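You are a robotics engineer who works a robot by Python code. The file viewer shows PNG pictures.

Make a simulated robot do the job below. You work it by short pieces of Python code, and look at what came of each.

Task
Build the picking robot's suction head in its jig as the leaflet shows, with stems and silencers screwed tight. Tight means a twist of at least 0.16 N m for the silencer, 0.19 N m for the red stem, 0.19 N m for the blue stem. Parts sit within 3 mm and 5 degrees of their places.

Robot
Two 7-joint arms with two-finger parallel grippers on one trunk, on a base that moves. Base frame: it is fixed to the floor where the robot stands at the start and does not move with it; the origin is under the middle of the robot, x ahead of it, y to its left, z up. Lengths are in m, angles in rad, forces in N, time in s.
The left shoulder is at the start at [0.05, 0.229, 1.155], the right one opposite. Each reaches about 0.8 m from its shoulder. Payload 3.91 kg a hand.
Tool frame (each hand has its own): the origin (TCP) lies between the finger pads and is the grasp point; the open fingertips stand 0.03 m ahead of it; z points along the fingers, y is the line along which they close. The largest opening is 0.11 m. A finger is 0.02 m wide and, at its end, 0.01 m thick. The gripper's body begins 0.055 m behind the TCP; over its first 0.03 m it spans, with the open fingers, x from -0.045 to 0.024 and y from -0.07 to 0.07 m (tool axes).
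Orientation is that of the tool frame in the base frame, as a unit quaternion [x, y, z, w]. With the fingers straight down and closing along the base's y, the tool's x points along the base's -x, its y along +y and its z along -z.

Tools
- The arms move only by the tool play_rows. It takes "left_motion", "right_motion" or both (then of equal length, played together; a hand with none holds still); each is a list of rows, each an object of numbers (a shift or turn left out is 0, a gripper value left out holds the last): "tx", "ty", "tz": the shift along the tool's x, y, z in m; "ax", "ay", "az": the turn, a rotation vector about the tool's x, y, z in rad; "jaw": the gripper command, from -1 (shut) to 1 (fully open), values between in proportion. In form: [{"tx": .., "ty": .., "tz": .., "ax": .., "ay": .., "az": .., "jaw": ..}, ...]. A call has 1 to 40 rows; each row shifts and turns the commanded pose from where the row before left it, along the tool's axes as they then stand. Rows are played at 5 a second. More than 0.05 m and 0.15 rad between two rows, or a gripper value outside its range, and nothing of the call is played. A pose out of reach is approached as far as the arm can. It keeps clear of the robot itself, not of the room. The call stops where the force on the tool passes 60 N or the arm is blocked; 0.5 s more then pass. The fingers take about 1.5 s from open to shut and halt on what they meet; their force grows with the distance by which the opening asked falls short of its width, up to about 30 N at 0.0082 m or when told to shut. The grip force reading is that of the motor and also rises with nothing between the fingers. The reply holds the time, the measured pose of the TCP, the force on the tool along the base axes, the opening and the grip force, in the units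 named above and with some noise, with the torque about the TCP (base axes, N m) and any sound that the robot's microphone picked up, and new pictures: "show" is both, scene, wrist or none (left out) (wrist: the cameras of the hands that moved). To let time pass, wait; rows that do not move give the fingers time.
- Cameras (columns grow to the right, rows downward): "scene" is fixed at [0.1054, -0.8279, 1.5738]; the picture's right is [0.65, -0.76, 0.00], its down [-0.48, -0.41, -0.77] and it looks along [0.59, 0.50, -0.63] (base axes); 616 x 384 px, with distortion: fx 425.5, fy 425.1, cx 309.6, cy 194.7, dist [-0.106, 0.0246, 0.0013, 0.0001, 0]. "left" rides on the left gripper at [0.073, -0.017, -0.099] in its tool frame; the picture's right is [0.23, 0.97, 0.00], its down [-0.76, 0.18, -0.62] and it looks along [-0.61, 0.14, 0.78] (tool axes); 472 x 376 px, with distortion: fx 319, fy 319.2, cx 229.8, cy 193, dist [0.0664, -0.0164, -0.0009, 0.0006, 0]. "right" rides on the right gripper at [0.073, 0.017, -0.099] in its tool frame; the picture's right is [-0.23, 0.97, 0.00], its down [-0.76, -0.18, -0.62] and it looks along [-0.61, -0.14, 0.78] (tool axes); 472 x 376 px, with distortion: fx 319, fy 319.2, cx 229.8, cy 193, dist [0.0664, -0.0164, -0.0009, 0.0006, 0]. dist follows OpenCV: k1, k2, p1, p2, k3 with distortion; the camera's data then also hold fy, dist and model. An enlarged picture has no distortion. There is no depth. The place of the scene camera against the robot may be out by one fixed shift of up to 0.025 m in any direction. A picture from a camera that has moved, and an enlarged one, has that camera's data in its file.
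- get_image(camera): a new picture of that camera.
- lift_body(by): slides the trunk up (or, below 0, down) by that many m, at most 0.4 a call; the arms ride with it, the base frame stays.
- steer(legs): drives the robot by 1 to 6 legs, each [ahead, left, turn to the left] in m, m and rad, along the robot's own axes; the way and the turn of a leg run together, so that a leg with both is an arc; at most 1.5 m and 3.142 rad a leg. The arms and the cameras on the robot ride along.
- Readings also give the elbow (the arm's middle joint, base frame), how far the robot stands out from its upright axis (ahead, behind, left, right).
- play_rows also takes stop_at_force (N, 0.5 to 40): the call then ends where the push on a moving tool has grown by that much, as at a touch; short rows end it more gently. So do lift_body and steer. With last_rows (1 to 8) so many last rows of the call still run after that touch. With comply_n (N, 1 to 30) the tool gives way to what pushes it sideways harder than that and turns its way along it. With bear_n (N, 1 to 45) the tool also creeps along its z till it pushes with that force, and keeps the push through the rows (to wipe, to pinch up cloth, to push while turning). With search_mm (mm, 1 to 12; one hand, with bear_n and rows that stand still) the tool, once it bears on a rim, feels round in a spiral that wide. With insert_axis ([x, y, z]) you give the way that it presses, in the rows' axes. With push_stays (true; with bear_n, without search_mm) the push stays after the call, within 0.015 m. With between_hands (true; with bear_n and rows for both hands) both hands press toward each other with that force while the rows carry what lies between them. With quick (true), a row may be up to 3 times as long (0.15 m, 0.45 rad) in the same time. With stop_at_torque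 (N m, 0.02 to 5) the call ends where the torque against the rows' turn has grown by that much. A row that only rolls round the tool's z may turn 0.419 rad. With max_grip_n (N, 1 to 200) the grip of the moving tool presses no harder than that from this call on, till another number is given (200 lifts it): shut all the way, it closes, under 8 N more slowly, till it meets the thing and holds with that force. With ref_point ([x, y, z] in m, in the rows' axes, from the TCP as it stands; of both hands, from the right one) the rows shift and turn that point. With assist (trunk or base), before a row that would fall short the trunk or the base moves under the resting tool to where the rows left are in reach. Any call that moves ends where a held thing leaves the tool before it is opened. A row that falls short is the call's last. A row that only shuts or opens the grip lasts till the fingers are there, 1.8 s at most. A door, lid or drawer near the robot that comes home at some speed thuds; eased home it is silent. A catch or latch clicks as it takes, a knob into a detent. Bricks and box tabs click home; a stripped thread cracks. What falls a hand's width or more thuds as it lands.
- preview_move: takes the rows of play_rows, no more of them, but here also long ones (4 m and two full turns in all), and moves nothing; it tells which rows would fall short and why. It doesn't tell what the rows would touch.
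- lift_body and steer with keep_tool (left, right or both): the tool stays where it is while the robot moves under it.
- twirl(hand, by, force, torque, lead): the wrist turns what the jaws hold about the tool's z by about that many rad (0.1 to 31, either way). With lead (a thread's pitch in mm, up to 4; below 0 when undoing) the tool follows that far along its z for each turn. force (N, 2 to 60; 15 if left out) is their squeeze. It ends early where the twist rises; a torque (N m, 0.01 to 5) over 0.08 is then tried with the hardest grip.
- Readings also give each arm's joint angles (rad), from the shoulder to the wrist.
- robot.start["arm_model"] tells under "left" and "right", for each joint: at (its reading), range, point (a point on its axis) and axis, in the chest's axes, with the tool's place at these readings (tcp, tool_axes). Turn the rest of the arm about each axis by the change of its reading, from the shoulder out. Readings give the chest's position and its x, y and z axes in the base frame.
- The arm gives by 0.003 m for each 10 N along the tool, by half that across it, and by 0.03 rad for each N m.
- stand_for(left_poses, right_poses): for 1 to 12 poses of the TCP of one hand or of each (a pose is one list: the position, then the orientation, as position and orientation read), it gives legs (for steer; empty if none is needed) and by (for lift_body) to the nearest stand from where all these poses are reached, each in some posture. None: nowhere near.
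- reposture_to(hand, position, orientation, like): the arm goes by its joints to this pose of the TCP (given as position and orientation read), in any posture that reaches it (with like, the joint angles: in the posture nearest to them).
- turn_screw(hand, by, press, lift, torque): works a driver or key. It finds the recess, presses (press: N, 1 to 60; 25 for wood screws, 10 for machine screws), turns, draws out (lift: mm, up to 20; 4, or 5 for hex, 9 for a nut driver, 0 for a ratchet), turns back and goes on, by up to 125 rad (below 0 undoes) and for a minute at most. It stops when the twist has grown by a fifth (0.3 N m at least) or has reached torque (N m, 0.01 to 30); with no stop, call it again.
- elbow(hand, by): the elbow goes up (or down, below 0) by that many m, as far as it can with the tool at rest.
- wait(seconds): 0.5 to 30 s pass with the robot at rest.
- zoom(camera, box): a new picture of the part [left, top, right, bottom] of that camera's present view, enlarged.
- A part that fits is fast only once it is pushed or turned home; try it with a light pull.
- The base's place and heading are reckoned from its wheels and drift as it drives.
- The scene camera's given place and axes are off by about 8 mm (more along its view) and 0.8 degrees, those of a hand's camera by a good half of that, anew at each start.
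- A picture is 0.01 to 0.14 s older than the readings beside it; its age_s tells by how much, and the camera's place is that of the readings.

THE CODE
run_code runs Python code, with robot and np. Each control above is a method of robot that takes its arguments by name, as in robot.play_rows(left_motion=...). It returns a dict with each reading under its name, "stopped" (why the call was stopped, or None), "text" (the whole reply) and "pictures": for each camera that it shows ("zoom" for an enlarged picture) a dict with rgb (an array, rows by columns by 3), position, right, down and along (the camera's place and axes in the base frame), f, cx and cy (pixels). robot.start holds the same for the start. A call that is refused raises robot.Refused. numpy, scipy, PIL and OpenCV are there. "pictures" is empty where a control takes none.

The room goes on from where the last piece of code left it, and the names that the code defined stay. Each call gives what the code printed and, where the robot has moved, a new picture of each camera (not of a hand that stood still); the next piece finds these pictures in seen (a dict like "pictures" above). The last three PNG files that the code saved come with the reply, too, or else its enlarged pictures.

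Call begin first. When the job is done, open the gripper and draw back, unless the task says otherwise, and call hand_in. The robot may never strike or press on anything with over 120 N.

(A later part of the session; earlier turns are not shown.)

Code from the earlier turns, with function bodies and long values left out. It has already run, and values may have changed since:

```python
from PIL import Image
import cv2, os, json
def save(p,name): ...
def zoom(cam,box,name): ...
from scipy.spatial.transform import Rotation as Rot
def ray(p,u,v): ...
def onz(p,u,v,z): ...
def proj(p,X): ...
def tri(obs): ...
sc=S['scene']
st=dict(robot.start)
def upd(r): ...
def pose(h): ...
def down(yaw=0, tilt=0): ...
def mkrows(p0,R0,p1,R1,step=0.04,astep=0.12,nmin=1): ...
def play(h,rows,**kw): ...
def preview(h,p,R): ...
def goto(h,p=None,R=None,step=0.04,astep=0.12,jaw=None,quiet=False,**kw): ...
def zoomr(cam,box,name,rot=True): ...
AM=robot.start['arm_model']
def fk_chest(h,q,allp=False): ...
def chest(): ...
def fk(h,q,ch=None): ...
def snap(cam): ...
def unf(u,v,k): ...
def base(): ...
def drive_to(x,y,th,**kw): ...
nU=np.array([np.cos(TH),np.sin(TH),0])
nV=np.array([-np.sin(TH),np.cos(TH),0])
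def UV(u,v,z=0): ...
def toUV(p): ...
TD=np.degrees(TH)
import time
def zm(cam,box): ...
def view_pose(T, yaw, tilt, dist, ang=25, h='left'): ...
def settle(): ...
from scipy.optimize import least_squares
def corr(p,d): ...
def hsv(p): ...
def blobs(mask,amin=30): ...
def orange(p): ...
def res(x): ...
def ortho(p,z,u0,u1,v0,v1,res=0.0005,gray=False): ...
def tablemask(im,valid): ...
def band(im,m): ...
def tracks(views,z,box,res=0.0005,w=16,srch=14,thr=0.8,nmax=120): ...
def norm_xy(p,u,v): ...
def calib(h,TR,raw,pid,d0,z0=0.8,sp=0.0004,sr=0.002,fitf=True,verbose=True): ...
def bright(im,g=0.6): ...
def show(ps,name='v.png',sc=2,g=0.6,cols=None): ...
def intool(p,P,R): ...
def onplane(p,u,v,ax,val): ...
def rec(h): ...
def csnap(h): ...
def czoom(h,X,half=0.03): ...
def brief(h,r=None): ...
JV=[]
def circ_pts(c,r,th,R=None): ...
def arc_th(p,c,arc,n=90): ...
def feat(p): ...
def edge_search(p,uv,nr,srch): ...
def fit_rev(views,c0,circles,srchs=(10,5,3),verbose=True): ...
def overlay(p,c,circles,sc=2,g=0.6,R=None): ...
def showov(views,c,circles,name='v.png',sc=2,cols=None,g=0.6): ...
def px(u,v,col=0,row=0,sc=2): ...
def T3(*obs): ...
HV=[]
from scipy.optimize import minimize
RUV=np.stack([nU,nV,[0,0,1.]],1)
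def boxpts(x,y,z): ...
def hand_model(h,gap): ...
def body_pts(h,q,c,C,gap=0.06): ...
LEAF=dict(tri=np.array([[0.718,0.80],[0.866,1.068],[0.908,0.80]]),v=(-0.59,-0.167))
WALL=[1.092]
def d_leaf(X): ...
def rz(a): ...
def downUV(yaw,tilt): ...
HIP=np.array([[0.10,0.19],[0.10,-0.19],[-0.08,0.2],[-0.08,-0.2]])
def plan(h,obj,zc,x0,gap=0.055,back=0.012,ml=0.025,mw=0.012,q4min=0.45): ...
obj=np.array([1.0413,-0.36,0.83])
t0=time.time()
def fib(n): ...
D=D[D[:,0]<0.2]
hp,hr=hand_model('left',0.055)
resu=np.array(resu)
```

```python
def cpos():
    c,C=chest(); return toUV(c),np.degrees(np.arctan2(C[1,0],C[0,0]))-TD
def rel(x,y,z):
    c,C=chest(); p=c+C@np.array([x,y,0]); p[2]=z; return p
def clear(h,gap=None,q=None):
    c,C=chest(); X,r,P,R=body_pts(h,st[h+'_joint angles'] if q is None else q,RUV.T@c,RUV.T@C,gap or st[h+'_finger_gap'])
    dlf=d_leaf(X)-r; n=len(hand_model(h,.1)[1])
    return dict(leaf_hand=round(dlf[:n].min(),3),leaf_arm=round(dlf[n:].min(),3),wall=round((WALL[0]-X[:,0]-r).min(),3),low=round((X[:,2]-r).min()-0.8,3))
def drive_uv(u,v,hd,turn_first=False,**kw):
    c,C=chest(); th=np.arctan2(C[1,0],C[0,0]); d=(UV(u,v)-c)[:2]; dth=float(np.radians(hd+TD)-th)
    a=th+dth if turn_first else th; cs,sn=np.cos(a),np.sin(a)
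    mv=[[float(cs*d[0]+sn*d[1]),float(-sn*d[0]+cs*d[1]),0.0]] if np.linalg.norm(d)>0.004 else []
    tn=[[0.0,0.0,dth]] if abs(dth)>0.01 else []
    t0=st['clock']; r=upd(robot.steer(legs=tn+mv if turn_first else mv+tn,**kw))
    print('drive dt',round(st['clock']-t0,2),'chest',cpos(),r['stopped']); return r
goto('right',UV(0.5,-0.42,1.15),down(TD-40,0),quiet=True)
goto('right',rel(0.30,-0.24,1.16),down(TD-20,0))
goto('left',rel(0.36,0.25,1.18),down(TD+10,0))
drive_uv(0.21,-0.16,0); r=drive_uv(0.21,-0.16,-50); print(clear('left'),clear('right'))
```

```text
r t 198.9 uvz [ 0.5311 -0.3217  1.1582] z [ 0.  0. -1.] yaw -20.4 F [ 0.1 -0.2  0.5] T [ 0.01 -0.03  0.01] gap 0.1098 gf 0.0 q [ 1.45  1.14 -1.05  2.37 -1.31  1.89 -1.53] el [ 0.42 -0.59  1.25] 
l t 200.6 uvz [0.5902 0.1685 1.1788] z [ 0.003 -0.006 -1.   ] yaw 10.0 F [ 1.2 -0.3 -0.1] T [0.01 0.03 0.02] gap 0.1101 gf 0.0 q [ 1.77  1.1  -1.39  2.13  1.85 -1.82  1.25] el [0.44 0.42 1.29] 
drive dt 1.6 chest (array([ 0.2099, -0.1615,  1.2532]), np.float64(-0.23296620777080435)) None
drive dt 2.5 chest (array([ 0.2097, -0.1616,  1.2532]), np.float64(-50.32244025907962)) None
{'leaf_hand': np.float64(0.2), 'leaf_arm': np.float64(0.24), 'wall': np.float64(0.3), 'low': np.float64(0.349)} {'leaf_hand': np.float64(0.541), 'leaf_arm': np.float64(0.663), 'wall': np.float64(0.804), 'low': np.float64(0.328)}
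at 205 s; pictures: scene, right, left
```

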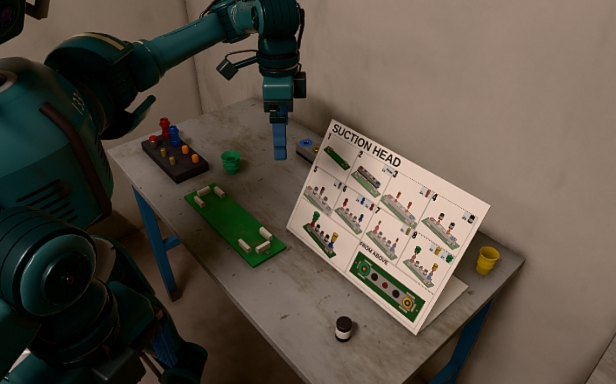

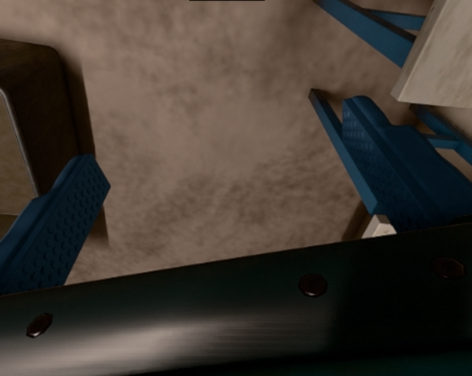

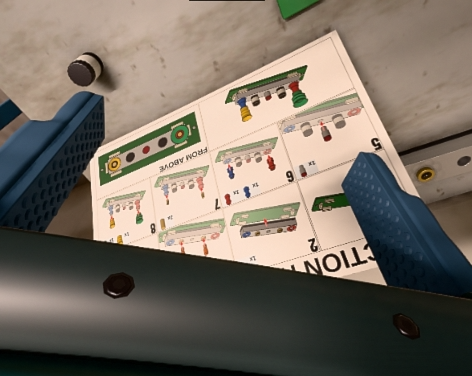

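```python
LF0=csnap('left')
goto('left',UV(0.56,-0.10,1.17),down(TD-170,0)); settle(); H1=csnap('left')
goto('left',UV(0.55,-0.32,1.17),down(TD-210,0)); settle(); H2=csnap('left')
show([H1,H2],g=0.5)
```

```text
l t 207.7 uvz [ 0.5854 -0.1587  1.1751] z [-0.005 -0.003 -1.   ] yaw -127.6 F [ 0.2 -0.5  0.2] T [ 0.02 -0.03  0.  ] gap 0.1101 gf 0.0 q [ 1.7   1.48 -1.16  2.51  2.03 -1.87 -0.24] el [0.68 0.11 1.27] 
l t 211.3 uvz [ 0.5501 -0.3203  1.168 ] z [ 0.003  0.006 -1.   ] yaw 150.1 F [0.1 0.  0.1] T [-0.06  0.04 -0.01] gap 0.1101 gf 0.1 q [ 1.67  0.82 -1.31  2.19  1.83 -1.8  -1.38] el [ 0.72 -0.09  1.29]
at 212 s; pictures: scene, left, v.png
```

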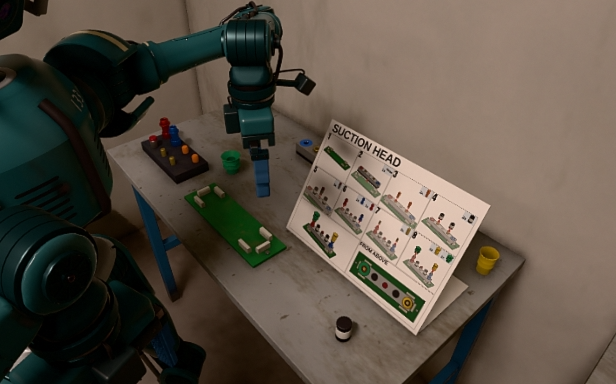

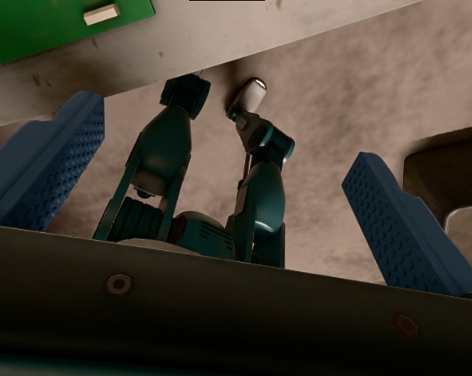

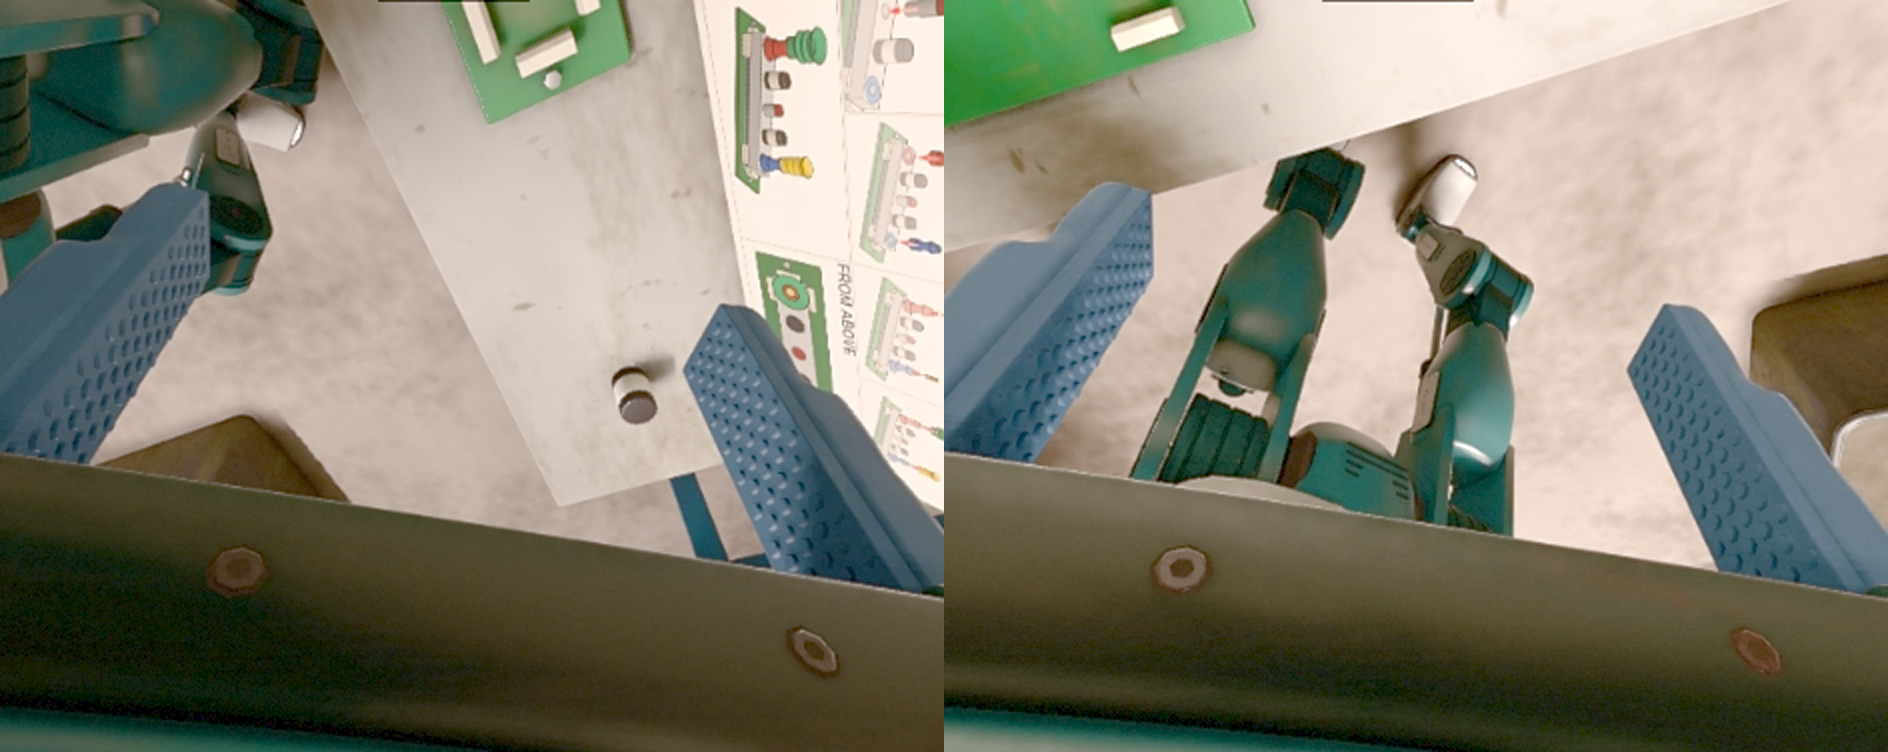

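```python
print('edge',toUV(onz(H2,*px(1300,153,1),0.8)),toUV(onz(H1,*px(420,220),0.8)),'corner',toUV(onz(H1,*px(558,506),0.8)))
for z in (0.75,0.8,0.85,0.9): print(z,'plate',toUV(onz(H2,*px(1210,310,1),z)),toUV(onz(H2,*px(1170,400,1),z)),toUV(onz(H2,*px(1135,470,1),z)))
print('plate tip',T3((H1,*px(158,12)),(H2,*px(1218,305,1))),'inner plate tip',T3((H1,*px(148,140)),(H2,*px(1310,338,1))))
print('sil1 now',toUV(onz(H1,*px(638,406),0.8455)),toUV(onz(LF0,81,72,0.8455)),' was 0.6043 -0.4873')
print('bolt now',toUV(onz(H1,*px(553,79),0.812)),'was 0.6238 -0.2134')
print('leaf bl',toUV(onz(LF0,337,30,0.8)), 'top-right?')
```

```text
edge [ 0.493 -0.22   0.8  ] [ 0.4981 -0.2696  0.8   ] corner [ 0.4875 -0.6293  0.8   ]
0.75 plate [ 0.3697 -0.0708  0.75  ] [0.2832 0.0198 0.75  ] [0.2025 0.1091 0.75  ]
0.8 plate [ 0.3939 -0.097   0.8   ] [ 0.3158 -0.0152  0.8   ] [0.243  0.0654 0.8   ]
0.85 plate [ 0.4182 -0.1231  0.85  ] [ 0.3485 -0.0501  0.85  ] [0.2835 0.0218 0.85  ]
0.9 plate [ 0.4424 -0.1492  0.9   ] [ 0.3811 -0.0851  0.9   ] [ 0.324  -0.0219  0.9   ]
plate tip (array([ 0.3788, -0.0802,  0.7478]), array([6.6, 6.6])) inner plate tip (array([ 0.3117, -0.1451,  0.7405]), array([2.6, 2.6]))
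sil1 now [ 0.605  -0.4821  0.8455] [ 0.6028 -0.4837  0.8455]  was 0.6043 -0.4873
bolt now [ 0.6237 -0.2148  0.812 ] was 0.6238 -0.2134
leaf bl [ 0.7207 -0.1657  0.8   ] top-right?
at 212 s; pictures: none, as the robot has not moved
```

```python
def goto(h,p=None,R=None,step=0.04,astep=0.12,jaw=None,quiet=False,**kw):
    p0,R0=pose(h)
    p=p0 if p is None else np.array(p,float); R=R0 if R is None else R
    rows=mkrows(p0,R0,p,R,step,astep)
    if jaw is not None: rows[0]['jaw']=jaw
    while rows:
        r=play(h,rows[:40],**kw); rows=rows[40:]
        if r['stopped']: break
    p1,R1=pose(h); e=np.linalg.norm(p1-p); a=np.linalg.norm((R1.inv()*R).as_rotvec())
    bad=(e>0.006 or a>0.03) and not r['stopped']
    if not quiet or bad or r['stopped']: brief(h)
    if bad: raise RuntimeError('fell short %.3f m %.3f rad: '%(e,a)+r['text'][-400:])
    return r
def jaw_for(g): return float(np.clip(g/0.055-1,-1,1))
def setjaw(h,g,n=1,**kw):
    r=play(h,[{'jaw':jaw_for(g)}]+[{}]*(n-1),**kw); return r
goto('left',UV(0.66,-0.27,1.17),down(TD-120,0),quiet=True)
goto('left',UV(0.74,-0.08,1.17),down(TD-20,0))
for u in (0.235,0.26): drive_uv(u,-0.16,-50)
goto('left',UV(0.88,-0.02,1.08),down(TD+10,0)); settle(); print(clear('left'))
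MV=[csnap('left')]
goto('left',UV(0.96,-0.06,1.02),down(TD+93,0)); settle(); print(clear('left'))
MV.append(csnap('left')); show(MV)
```

```text
l t 218.4 uvz [ 0.7408 -0.0817  1.1712] z [-0.    -0.002 -1.   ] yaw -20.2 F [-0.4  0.5 -0.1] T [-0.03  0.02  0.  ] gap 0.1101 gf 0.0 q [ 1.68  1.77 -1.3   2.09  1.75 -1.92  0.88] el [0.63 0.18 1.25] 
drive dt 1.2 chest (array([ 0.2351, -0.1596,  1.2551]), np.float64(-50.30180819006682)) None
drive dt 2.0 chest (array([ 0.235 , -0.1595,  1.2557]), np.float64(-50.30180819006682)) stopped in leg 1: the robot was blocked (the scanner: something stands in the base's way); the commanded pose is now the measured one
l t 223.1 uvz [ 0.8804 -0.0183  1.0783] z [-0.003  0.006 -1.   ] yaw 10.1 F [0.3 0.7 1.1] T [-0.02 -0.03  0.  ] gap 0.1101 gf 0.0 q [ 1.5   1.77 -1.48  1.68  1.58 -1.6   0.96] el [0.65 0.18 1.26] 
{'leaf_hand': np.float64(0.079), 'leaf_arm': np.float64(0.207), 'wall': np.float64(0.164), 'low': np.float64(0.248)}
l t 226.5 uvz [ 0.9612 -0.0631  1.0197] z [-0.004  0.001 -1.   ] yaw 92.7 F [ 0.3  0.5 -0.4] T [-0.03 -0.04 -0.01] gap 0.1101 gf 0.1 q [ 1.36  1.46 -1.48  1.25  1.59 -1.45  2.28] el [0.71 0.1  1.25] 
{'leaf_hand': np.float64(0.086), 'leaf_arm': np.float64(0.158), 'wall': np.float64(0.061), 'low': np.float64(0.19)}
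at 227 s; pictures: scene, right, left, v.png
```

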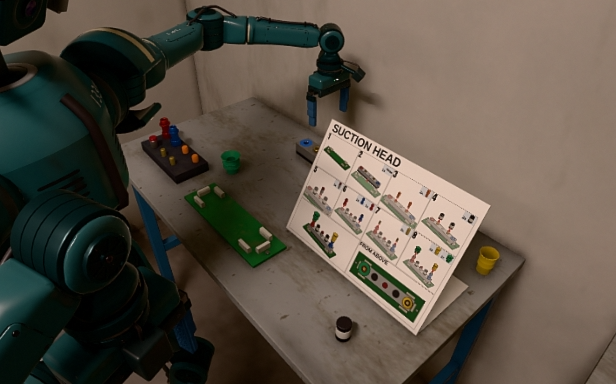

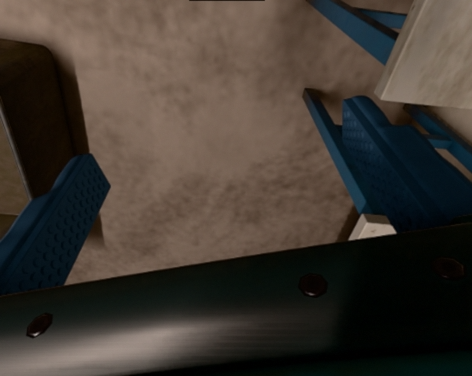

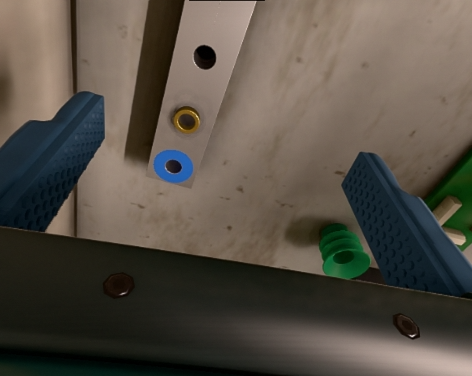

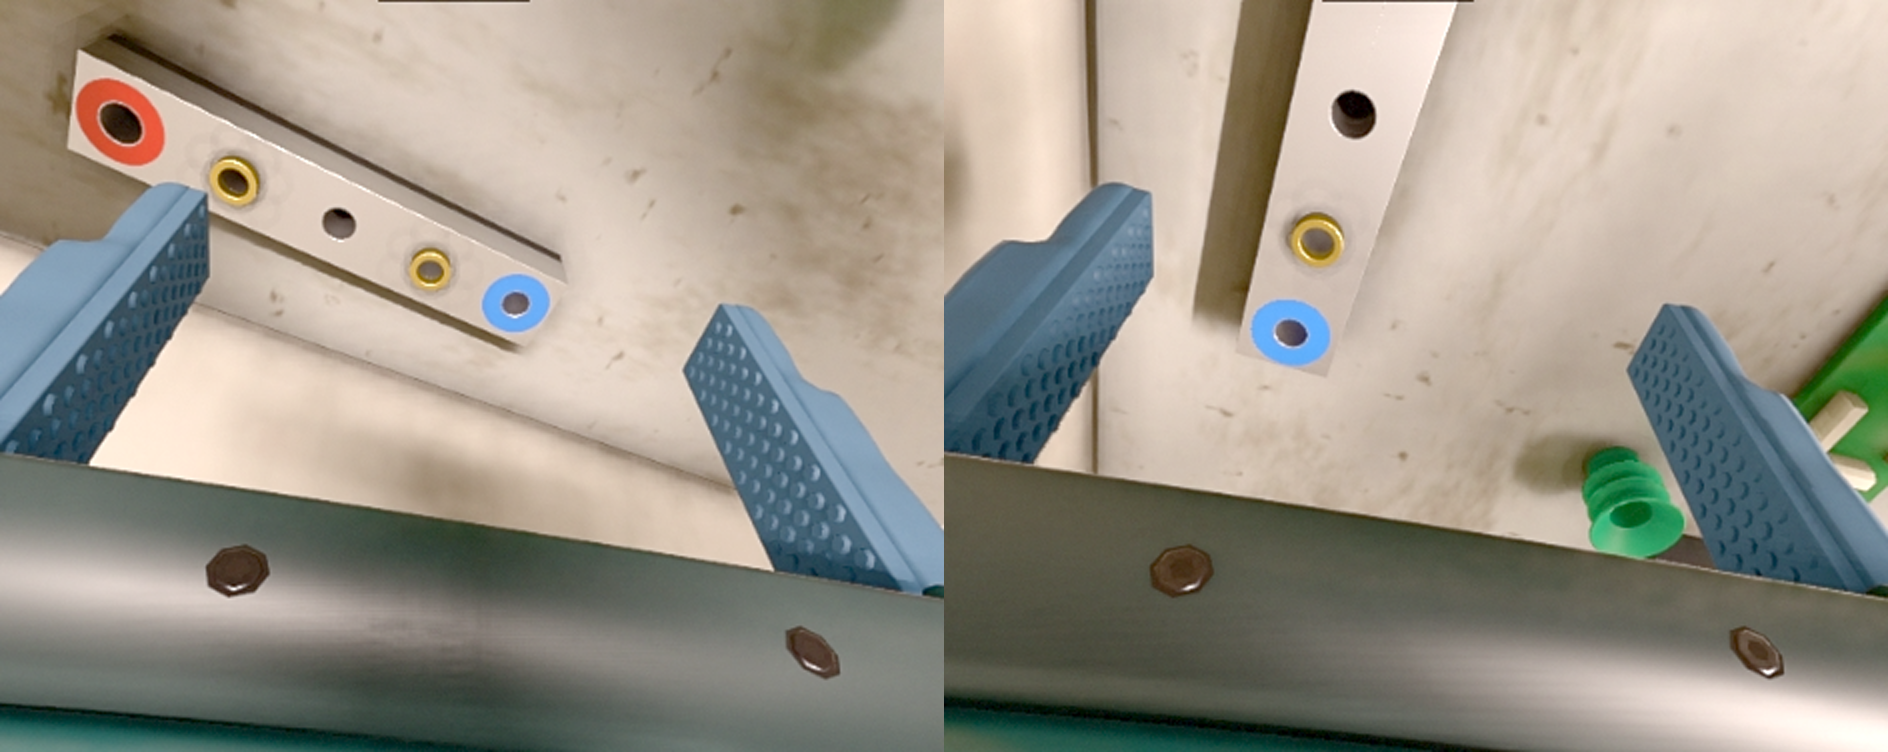

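```python
b=tri([(MV[0],*px(516,302)),(MV[1],*px(1291,332,1))])[0]; m=tri([(MV[0],*px(339,223)),(MV[1],*px(1353,114,1))])[0]
print(toUV(b),toUV(m))
cb,kb=fit_rev(MV,b,[(0.02,b[2],'all','rz')],srchs=(4,3,2))
zt=kb[0][1]
cm,km=fit_rev(MV,m,[(0.008,zt,'all','rz')],srchs=(4,3,2))
cr,kr=fit_rev(MV[:1],onz(MV[0],*px(121,121),zt),[(0.02,zt,'all','r')],srchs=(4,3,2))
cb0,_=fit_rev(MV[:1],b,[(0.02,zt,'all','r')],srchs=(4,3,2))
d=toUV(np.r_[cb0-cr,0]); print('len',np.linalg.norm(d),'ang',np.degrees(np.arctan2(-d[0],d[1])),'mid',toUV(np.r_[(cb0+cr)/2,0]))
for u,v in ((79,50),(68,147),(567,283),(524,346)): print(toUV(onz(MV[0],*px(u,v),zt)))
```

```text
[0.987  0.063  0.8396] [ 0.9796 -0.05    0.8407]
axis uv [0.9872 0.0624] circles [(np.float64(0.0199), np.float64(0.8417))] med res 0.1
axis uv [ 0.9794 -0.05  ] circles [(np.float64(0.0088), np.float64(0.8418))] med res 0.13
axis uv [ 0.972  -0.1624] circles [(np.float64(0.02), np.float64(0.8417))] med res 0.06
axis uv [0.9873 0.0625] circles [(np.float64(0.0199), np.float64(0.8417))] med res 0.08
len 0.22538166002226562 ang -3.8738208932072027 mid [ 0.9796 -0.0499  0.    ]
[ 0.9458 -0.1818  0.8417]
[ 0.9946 -0.1852  0.8417]
[0.9628 0.0844 0.8417]
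[1.0131 0.0814 0.8417]
at 227 s; pictures: none, as the robot has not moved
```

```python
def fine(h,p,R,tol=0.0004,atol=0.004,n=5,verbose=False,gain=1.0,**kw):
    p=np.array(p,float)
    for i in range(n):
        p0,R0=pose(h); e=p-p0; a=(R0.inv()*R).as_rotvec()
        if verbose: print('  err mm',(toUV(e)*1000).round(1),'mrad',(a*1000).round(1))
        if np.linalg.norm(e)<tol and np.linalg.norm(a)<atol: break
        r=play(h,mkrows(p0,R0,p0+gain*e,R0*Rot.from_rotvec(gain*a),0.01,0.05)+[{}],**kw)
        if r['stopped']: print(r['stopped']); break
    p0,R0=pose(h); return toUV(p-p0)*1000,(R0.inv()*R).as_rotvec()*1000
MC=UV(0.9795,-0.050); Rm=down(TD+86.1,0)
goto('left',MC+[0,0,0.91],Rm,jaw=jaw_for(0.085)); print(clear('left'))
print(fine('left',MC+[0,0,0.89],Rm,verbose=True,n=7))
```

```text
l t 228.2 uvz [ 0.9783 -0.0491  0.9118] z [ 0.003  0.    -1.   ] yaw 86.1 F [-0.2 -1.1  0.1] T [ 0.02 -0.01 -0.02] gap 0.0849 gf 0.0 q [ 1.13  1.32 -1.55  0.99  1.71 -1.17  2.02] el [0.73 0.07 1.22] 
{'leaf_hand': np.float64(0.093), 'leaf_arm': np.float64(0.121), 'wall': np.float64(0.055), 'low': np.float64(0.081)}
  err mm [  1.2  -0.9 -21.8] mrad [-2.8  0.3  0.5]
  err mm [ 0.1 -0.1  1.2] mrad [-1.2  1.6  0.5]
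  err mm [-0.8  0.7 -1.1] mrad [ 2.2 -5.9  2.1]
  err mm [ 0.5 -0.2 -0.7] mrad [-2.8  0.3 -7.9]
  err mm [0.3 0.2 2. ] mrad [-1.2  1.6  2.1]
  err mm [-0.4 -0.8 -0.8] mrad [-1.2  1.6  2.1]
  err mm [-1.1  1.3  0.7] mrad [7.2 0.6 3.3]
(array([ 1.1456, -1.2541,  0.    ]), array([-0.3148, -2.8105,  4.8764]))
at 232 s; pictures: scene, left
```

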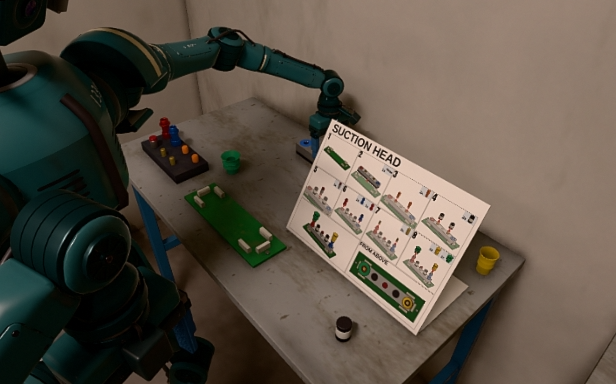

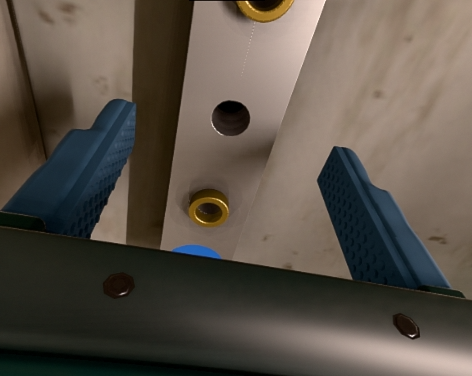

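```python
r=goto('left',MC+[0,0,0.841],Rm,step=0.006,stop_at_force=6); print(fine('left',MC+[0,0,0.841],Rm,tol=0.001,atol=0.006,n=4),clear('left'))
settle(); brief('left')
r=play('left',[{'jaw':-1}]); settle(); brief('left'); G0=pose('left')
goto('left',pose('left')[0]+[0,0,0.02],Rm,step=0.005); upd(robot.wait(seconds=1)); brief('left')
```

```text
l t 234.6 uvz [ 0.9791 -0.0499  0.84  ] z [ 0.003  0.    -1.   ] yaw 86.0 F [-0.2  0.2 -0.3] T [-0.03 -0.05 -0.04] gap 0.0849 gf 0.1 q [ 0.96  1.17 -1.53  0.78  1.8  -1.04  1.91] el [0.73 0.04 1.18] 
(array([-0.1079, -1.6524, -0.6   ]), array([ 3.1262,  2.4965, -2.3078])) {'leaf_hand': np.float64(0.085), 'leaf_arm': np.float64(0.107), 'wall': np.float64(0.052), 'low': np.float64(0.01)}
l t 237.6 uvz [ 0.9797 -0.0483  0.8415] z [-0.003  0.003 -1.   ] yaw 86.0 F [ 0.6 -0.2  0.6] T [0.03 0.   0.02] gap 0.0849 gf 0.0 q [ 1.    1.16 -1.59  0.76  1.83 -1.04  1.9 ] el [0.73 0.04 1.18] 
l t 239.5 uvz [ 0.9796 -0.0482  0.8414] z [ 0.001  0.004 -1.   ] yaw 86.1 F [ 0.6  0.8 -1.2] T [0.18 0.29 0.01] gap 0.0501 gf 29.3 q [ 1.    1.16 -1.59  0.76  1.83 -1.03  1.9 ] el [0.73 0.04 1.18] 
l t 241.3 uvz [ 0.979  -0.0498  0.8603] z [-0.002  0.004 -1.   ] yaw 86.1 F [ -0.4  -0.7 -14.3] T [ 0.03 -0.04  0.01] gap 0.0501 gf 29.7 q [ 1.04  1.22 -1.58  0.84  1.79 -1.07  1.95] el [0.73 0.05 1.2 ] 
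l t 242.3 uvz [ 0.9789 -0.0498  0.8601] z [-0.002  0.004 -1.   ] yaw 86.0 F [  0.    0.6 -13.5] T [ 0.02 -0.02 -0.03] gap 0.0501 gf 29.7 q [ 1.04  1.22 -1.58  0.84  1.79 -1.07  1.95] el [0.73 0.05 1.2 ]
at 242 s; pictures: scene, left
```

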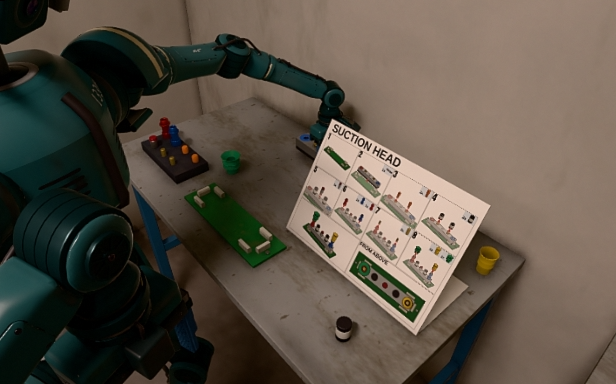

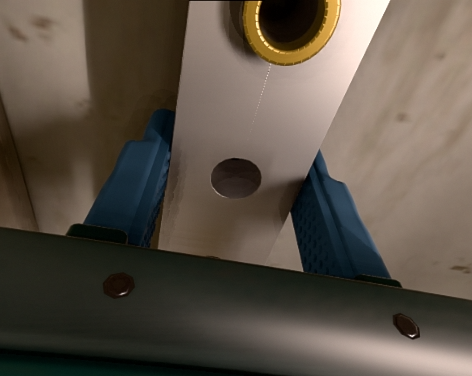

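```python
goto('left',UV(0.975,-0.04,0.93),Rm,step=0.012)
goto('left',UV(0.93,0.05,0.98),Rm,step=0.015)
goto('left',UV(0.78,0.06,0.99),Rm,step=0.015); print(clear('left'))
drive_uv(0.11,-0.14,-50,keep_tool='left'); brief('left')
goto('left',UV(0.72,0.06,0.99),Rm,step=0.015)
```

```text
l t 244.0 uvz [ 0.9747 -0.0387  0.929 ] z [-0.001 -0.001 -1.   ] yaw 86.4 F [  0.2  -0.2 -14.2] T [0.05 0.01 0.  ] gap 0.0501 gf 30.1 q [ 1.15  1.38 -1.53  1.05  1.69 -1.21  2.03] el [0.72 0.08 1.23] 
l t 246.1 uvz [0.9312 0.049  0.9817] z [-0.004 -0.002 -1.   ] yaw 86.3 F [  0.    0.5 -12.4] T [ 0.04  0.01 -0.02] gap 0.0501 gf 29.6 q [ 1.14  1.72 -1.49  1.34  1.72 -1.25  1.98] el [0.67 0.16 1.26] 
l t 248.7 uvz [0.7798 0.0612 0.9899] z [-0.001  0.001 -1.   ] yaw 86.0 F [  0.2   0.2 -14.3] T [0.05 0.02 0.02] gap 0.0501 gf 29.9 q [ 1.15  2.13 -1.63  2.01  1.6  -1.1   2.24] el [0.57 0.23 1.31] 
{'leaf_hand': np.float64(0.139), 'leaf_arm': np.float64(0.228), 'wall': np.float64(0.253), 'low': np.float64(0.16)}
drive dt 3.0 chest (array([ 0.1102, -0.1394,  1.2561]), np.float64(-50.36077206898446)) None
l t 251.7 uvz [0.7801 0.0613 0.9897] z [ 0.007  0.002 -1.   ] yaw 85.6 F [ -0.8   0.9 -13.4] T [ 0.03 -0.02 -0.02] gap 0.0501 gf 29.8 q [ 1.15  1.79 -1.51  1.49  1.69 -1.23  2.06] el [0.53 0.2  1.28] 
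l t 253.2 uvz [0.7206 0.0602 0.9883] z [ 0.002 -0.004 -1.   ] yaw 86.2 F [  0.2  -0.4 -13.5] T [ 0.06 -0.01 -0.01] gap 0.0501 gf 30.0 q [ 1.13  1.94 -1.54  1.76  1.66 -1.16  2.19] el [0.49 0.22 1.3 ]
at 253 s; pictures: scene, right, left
```

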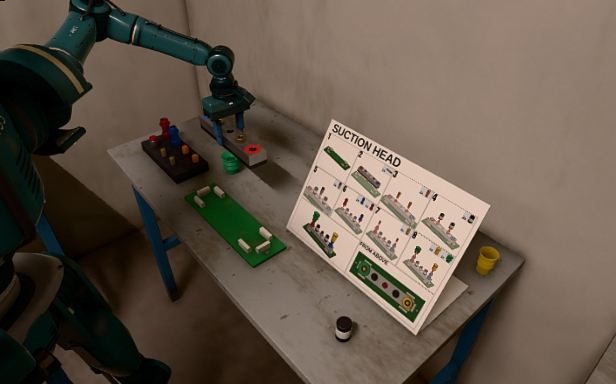

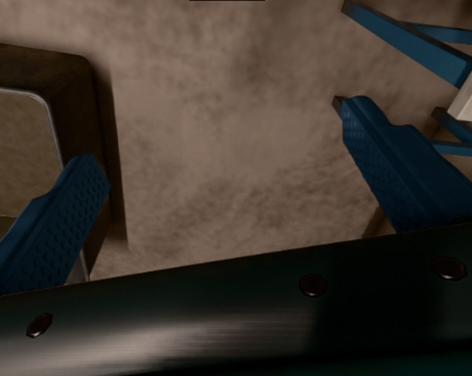

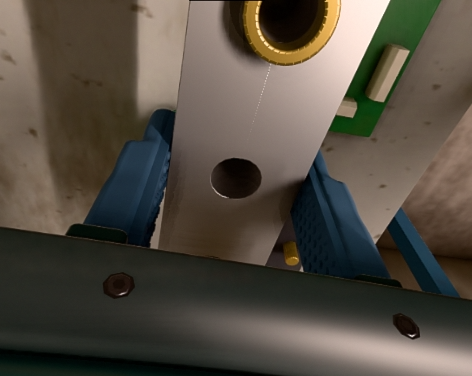

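```python
goto('left',UV(0.66,0.02,0.99),down(TD+50,0),step=0.015,astep=0.07)
goto('left',UV(0.60,-0.02,0.99),down(TD+0,0),step=0.015,astep=0.07); settle()
J2=[csnap('left'),czoom('left',UV(0.629,0.075,0.81),0.06),czoom('left',UV(0.624,-0.185,0.81),0.06)]
show([JV[0][0],JV[1][0],JV[2][0],J2[0]],cols=2); show(J2[1:],'w.png')
```

```text
l t 255.7 uvz [0.6602 0.0204 0.9918] z [-0.006  0.006 -1.   ] yaw 50.1 F [  0.3   0.1 -14.7] T [ 0.   -0.02  0.  ] gap 0.0501 gf 29.3 q [ 1.14  1.99 -1.55  2.04  1.55 -1.16  1.81] el [0.48 0.23 1.3 ] 
l t 258.6 uvz [ 0.5996 -0.0202  0.9906] z [ 0.006 -0.002 -1.   ] yaw -0.1 F [ -0.4  -0.7 -13.4] T [ 0.01 -0.02  0.01] gap 0.0501 gf 30.0 q [ 1.1   1.99 -1.55  2.28  1.44 -1.14  1.21] el [0.48 0.23 1.31]
at 259 s; pictures: scene, left, v.png, w.png
```

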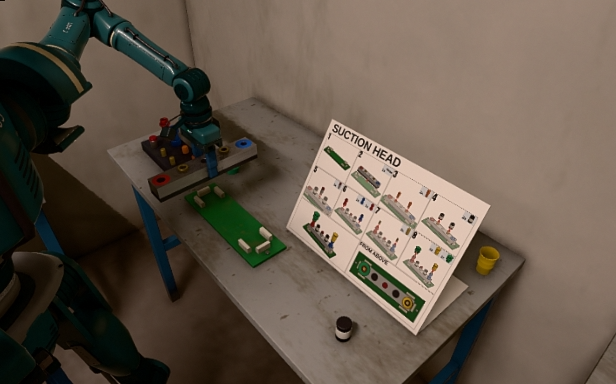

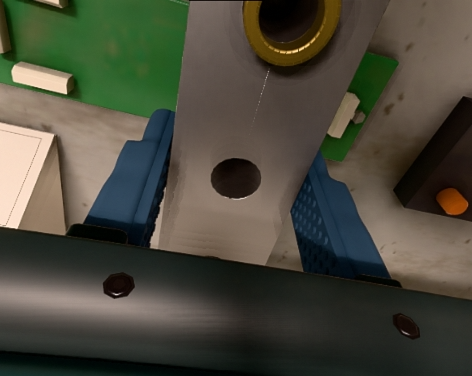

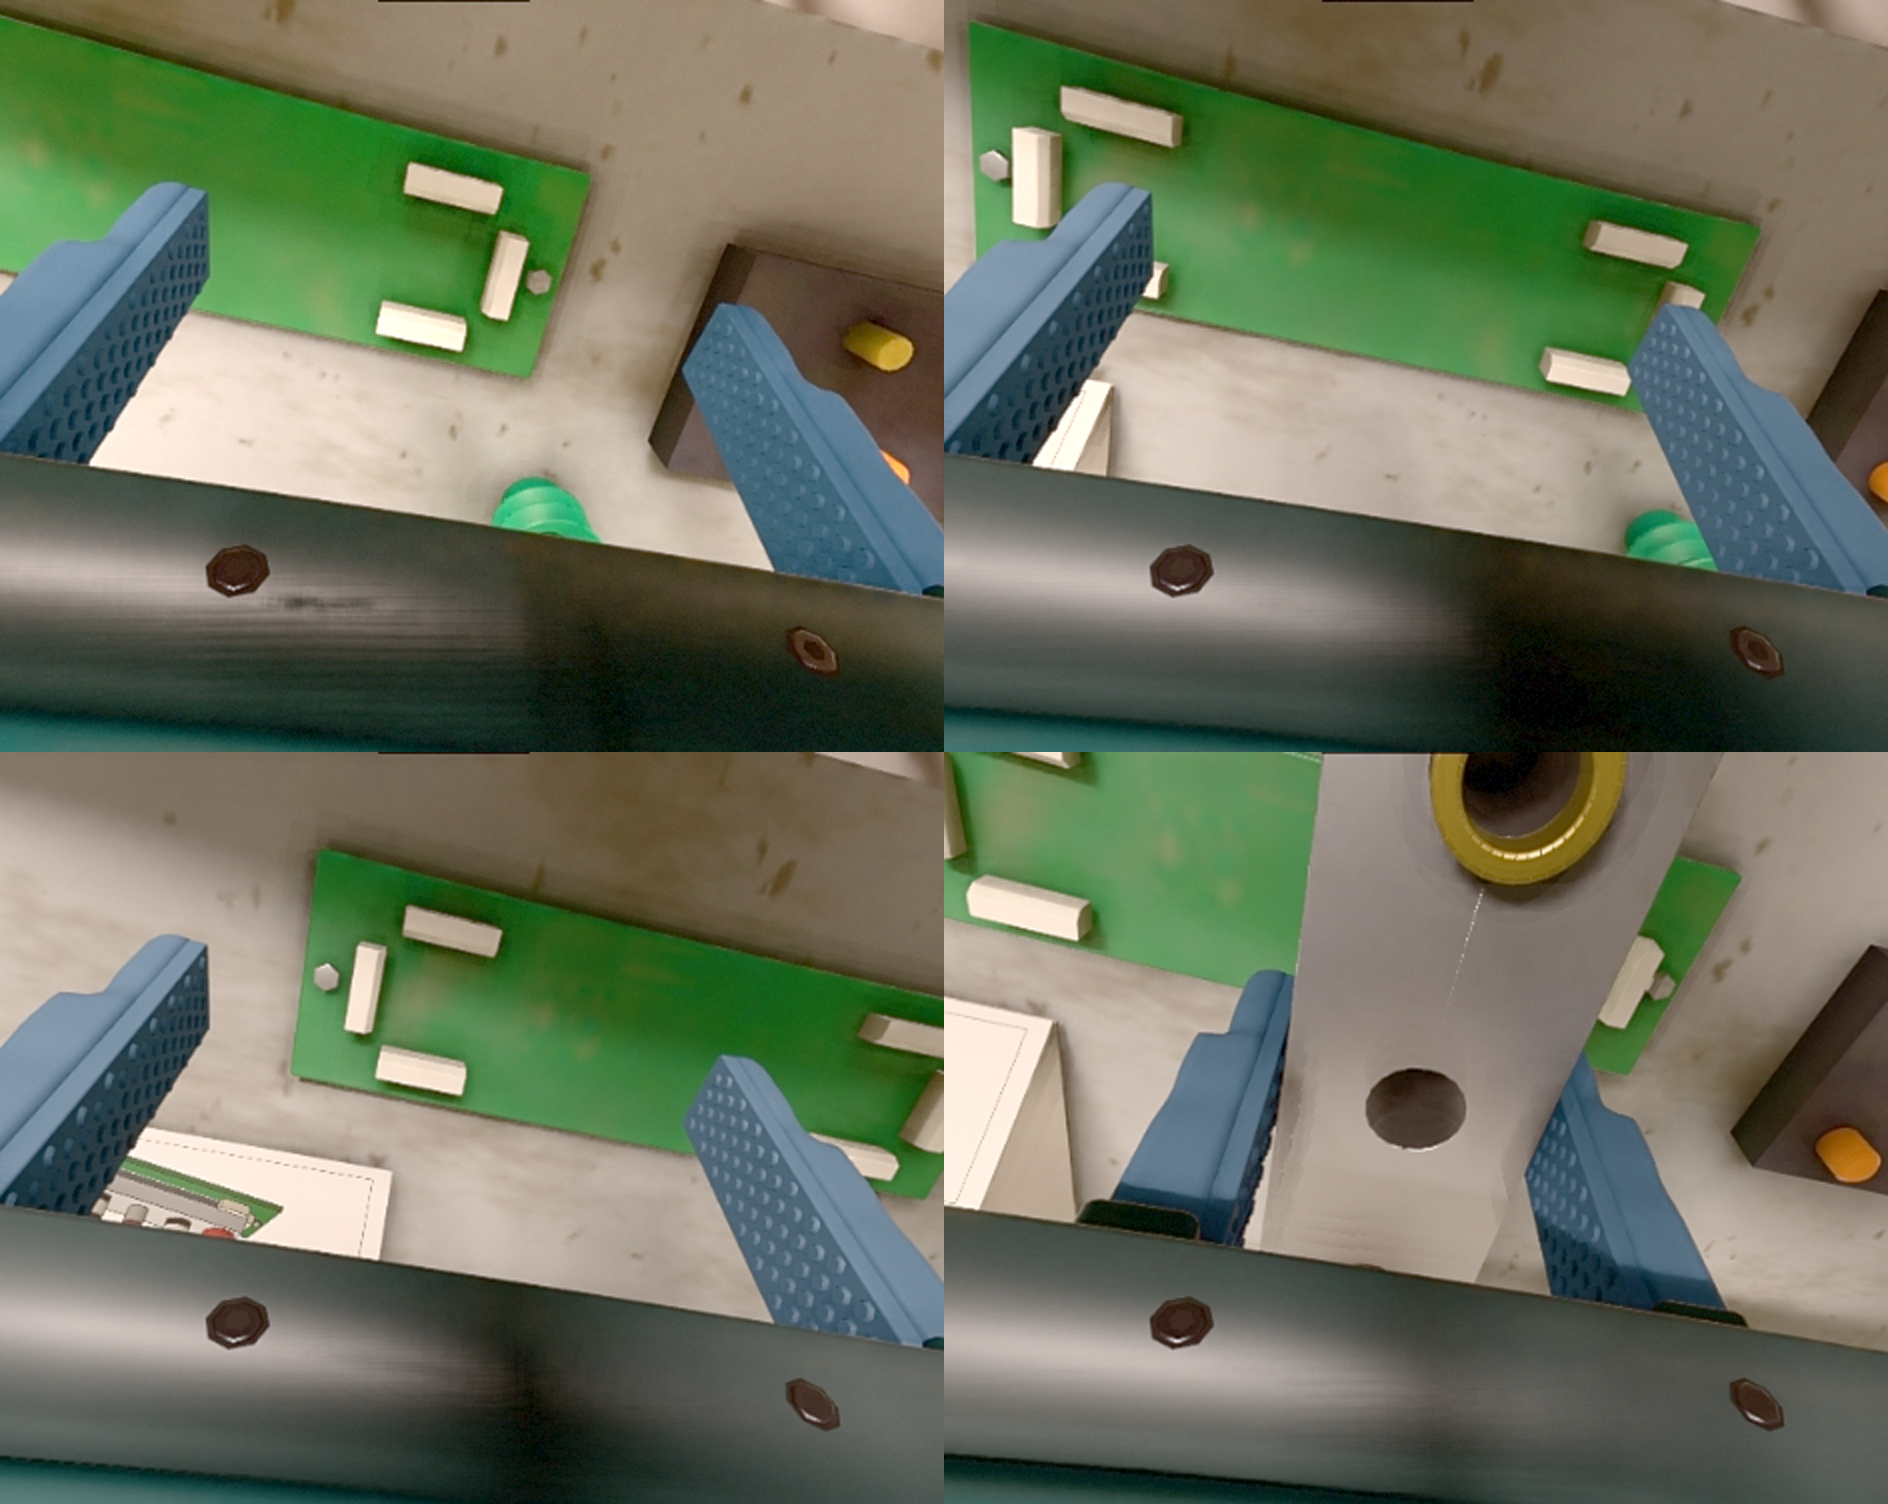

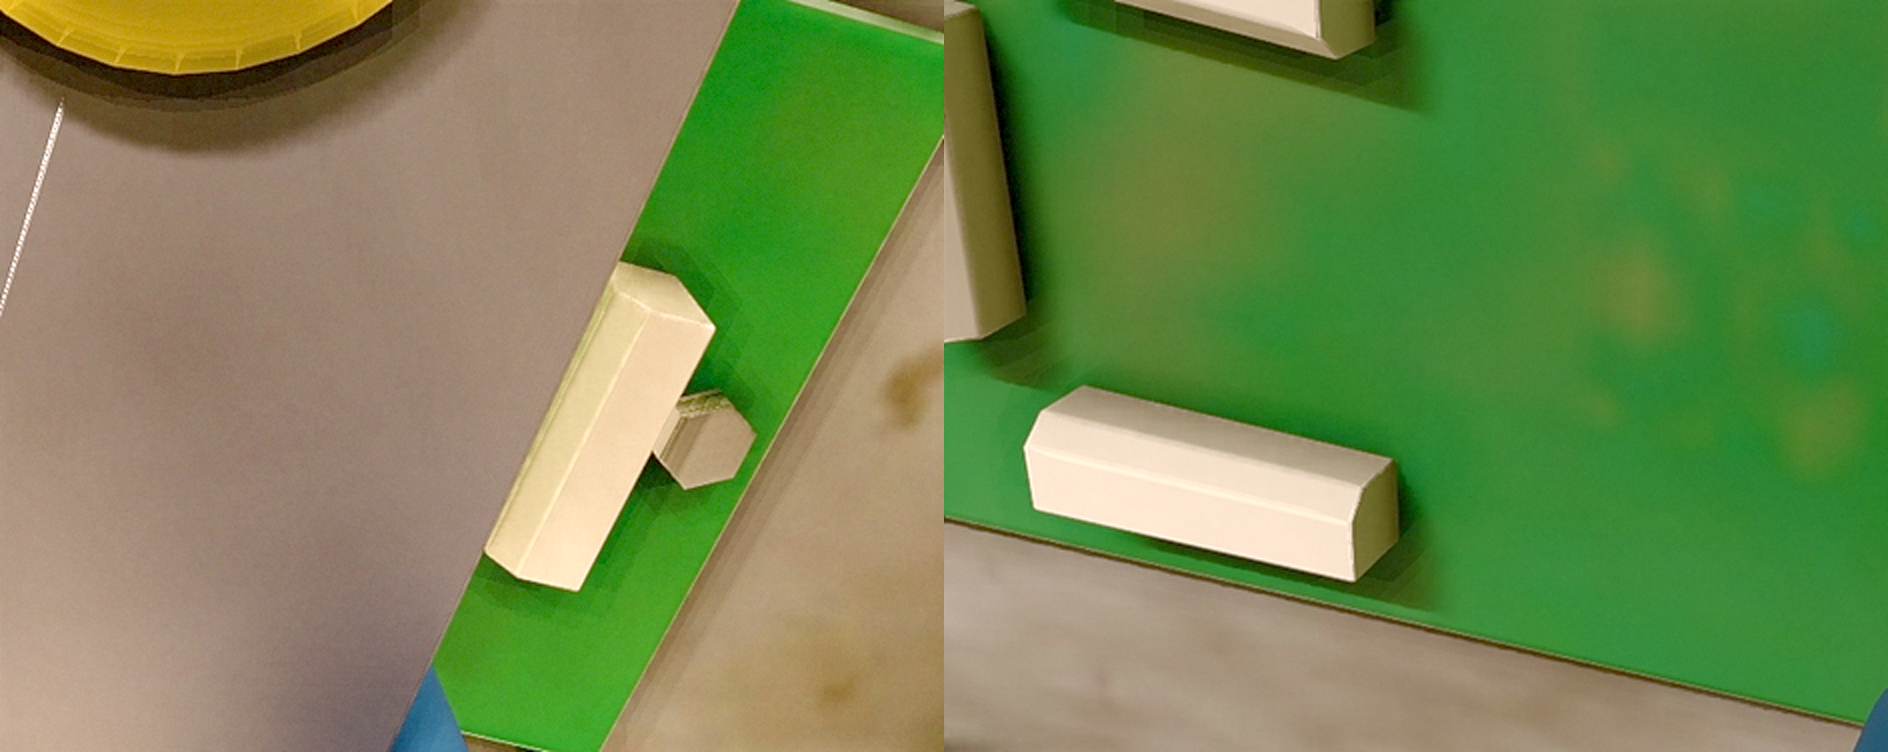

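```python
def isgreen(p,uv):
    c=cv2.remap(p['rgb'].astype(np.float32),uv[:,0:1].astype(np.float32),uv[:,1:2].astype(np.float32),cv2.INTER_LINEAR)[:,0]
    return (c[:,1]>1.25*c[:,0])&(c[:,1]>1.6*c[:,2])&(c[:,1]>15)
def jigpt(x,a,b,z):   # a along u-ish (width), b along v-ish (length)
    c,s=np.cos(x[2]),np.sin(x[2]); return np.outer(x[0]+c*a-s*b,nU)+np.outer(x[1]+s*a+c*b,nV)+np.outer(z+0*a,[0,0,1])
def fit_jig(views,x,free,srchs=(8,4,2)):
    x=np.array(x,float);x0=x.copy(); pw=np.where(free,1.,1e6)
    t=np.linspace(-.95,.95,60); t2=np.linspace(-.9,.9,20)
    A=np.r_[np.ones(60),-np.ones(60),t2,t2];B=np.r_[t,t,np.ones(20),-np.ones(20)]; NA=np.r_[np.ones(60),-np.ones(60),np.zeros(40)];NB=np.r_[np.zeros(120),np.ones(20),-np.ones(20)]
    for srch in srchs:
        data=[]
        for p in views:
            X=jigpt(x,A*x[3],B*x[4],x[5]); uv=proj(p,X); tt=proj(p,jigpt(x,A*x[3]+NB*.001,B*x[4]-NA*.001,x[5]))-uv; o=proj(p,jigpt(x,A*x[3]+NA*.001,B*x[4]+NB*.001,x[5]))-uv
            nr=np.stack([tt[:,1],-tt[:,0]],1); nr/=np.linalg.norm(nr,axis=1,keepdims=True); nr*=np.sign((nr*o).sum(1))[:,None]
            e,ok=edge_search(p,uv,nr,srch*p['f']/319)
            Nw=jigpt(x,NA,NB,0)-jigpt(x,0*NA,0*NB,0); hidden=((p['position']-X)*Nw).sum(1)<0.0
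            ok&=isgreen(p,e-nr*3)&~isgreen(p,e+nr*3)&hidden
            if ok.sum()>2: data.append((p,ok,e[ok],nr[ok]))
        f=lambda x: np.concatenate([((proj(p,jigpt(x,A[ok]*x[3],B[ok]*x[4],x[5]))-e)*nr).sum(1)*319/p['f'] for p,ok,e,nr in data]+[(x-x0)*pw])
        s=least_squares(f,x,x_scale=1e-3,loss='cauchy',f_scale=0.4); x=s.x
    print('jig',x,'n',len(s.fun),'med',np.median(np.abs(s.fun)),'sd',np.sqrt(np.diag(np.linalg.inv(s.jac.T@s.jac)))*0.4); return x
JG=fit_jig([j[0] for j in JV]+[j[1] for j in JV],[0.6263,-0.0545,-0.016,0.051,0.167,0.808],[1,1,1,1,1,1],(5,3,2))
print('corner',T3((JV[1][0],*px(970,20,1)),(JV[2][0],*px(319,848,0,1))),T3((JV[0][0],*px(590,175)),(JV[1][0],*px(1759,228,1))),T3((JV[0][0],*px(529,377)),(JV[2][0],*px(921,1198,0,1))))
print('bolt',T3((JV[1][0],*px(993,164,1)),(JV[2][0],*px(326,976,0,1))))
JG2=fit_jig(J2,JG,[1,1,1,0,0,0])
print('in hand'); Gp=pose('left'); q=intool(csnap('left'),*Gp)
print(onplane(q,236,178.5,2,0.0))
```

```text
jig [ 0.6294 -0.0548 -0.01    0.0478  0.1691  0.8075] n 210 med 0.27820941826464085 sd [0.0683 0.0007 0.0009 0.0682 0.0001 0.0004]
corner (array([ 0.5729, -0.2231,  0.8057]), array([0.3, 0.3])) (array([0.5778, 0.1133, 0.811 ]), array([0.7, 0.7])) (array([0.6775, 0.1132, 0.8074]), array([0., 0.]))
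bolt (array([ 0.6222, -0.213 ,  0.8141]), array([0.1, 0.1]))
jig [ 0.6295 -0.0526 -0.0162  0.0478  0.1691  0.8075] n 74 med 0.2035194295766149 sd [0.0001 0.0001 0.0012 0.     0.     0.    ]
in hand
[0.0035 0.0016 0.    ]
at 259 s; pictures: none, as the robot has not moved
```

```python
# near top edge from the two zoom orthos: bright line at rows 509..518 (left), 527..535 (right) at z=0.81
for i,(row,col,v0) in ((0,(509,100,-0.02)),(0,(518,720,-0.02)),(2,(527,60,-0.24)),(2,(535,650,-0.24))):
    X=UV(0.68-row*0.0002,v0+0.15-col*0.0002,0.81); u,v=proj(JV[i][1],X); print(toUV(onz(JV[i][1],u,v,0.8075)))
JG2[0]+=JG2[3]-0.051; JG2[3]=0.051
def ovjig(p,x,sc=2):
    im=cv2.resize(bright(p['rgb']),None,fx=sc,fy=sc,interpolation=cv2.INTER_CUBIC)
    t=np.linspace(-1,1,120);o=np.ones(120)
    for a,b,z in ((x[3],x[4],x[5]),(0.0255,0.1345,x[5])):
        for A,B in ((o,t),(-o,t),(t,o),(t,-o)):
            for q in (proj(p,jigpt(x,A*a,B*b,z))+.5)*sc-.5:
                if np.abs(q).max()<5000: cv2.circle(im,(int(round(q[0])),int(round(q[1]))),1,(255,0,255),-1)
    return im
JG[0]+=JG[3]-0.051; JG[3]=0.051; JG[2]=-0.0145
print(JG,JG2)
Image.fromarray(np.vstack([np.hstack([ovjig(JV[0][1],JG),ovjig(JV[2][1],JG)]),np.hstack([ovjig(J2[1],JG2),ovjig(J2[2],JG2)])])).save('v.png')
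```

```text
[0.5783 0.1106 0.8075]
[ 0.5765 -0.0144  0.8075]
[ 0.5747 -0.1013  0.8075]
[ 0.5731 -0.2203  0.8075]
[ 0.6262 -0.0548 -0.0145  0.051   0.1691  0.8075] [ 0.6263 -0.0526 -0.0162  0.051   0.1691  0.8075]
at 259 s; pictures: v.png
```

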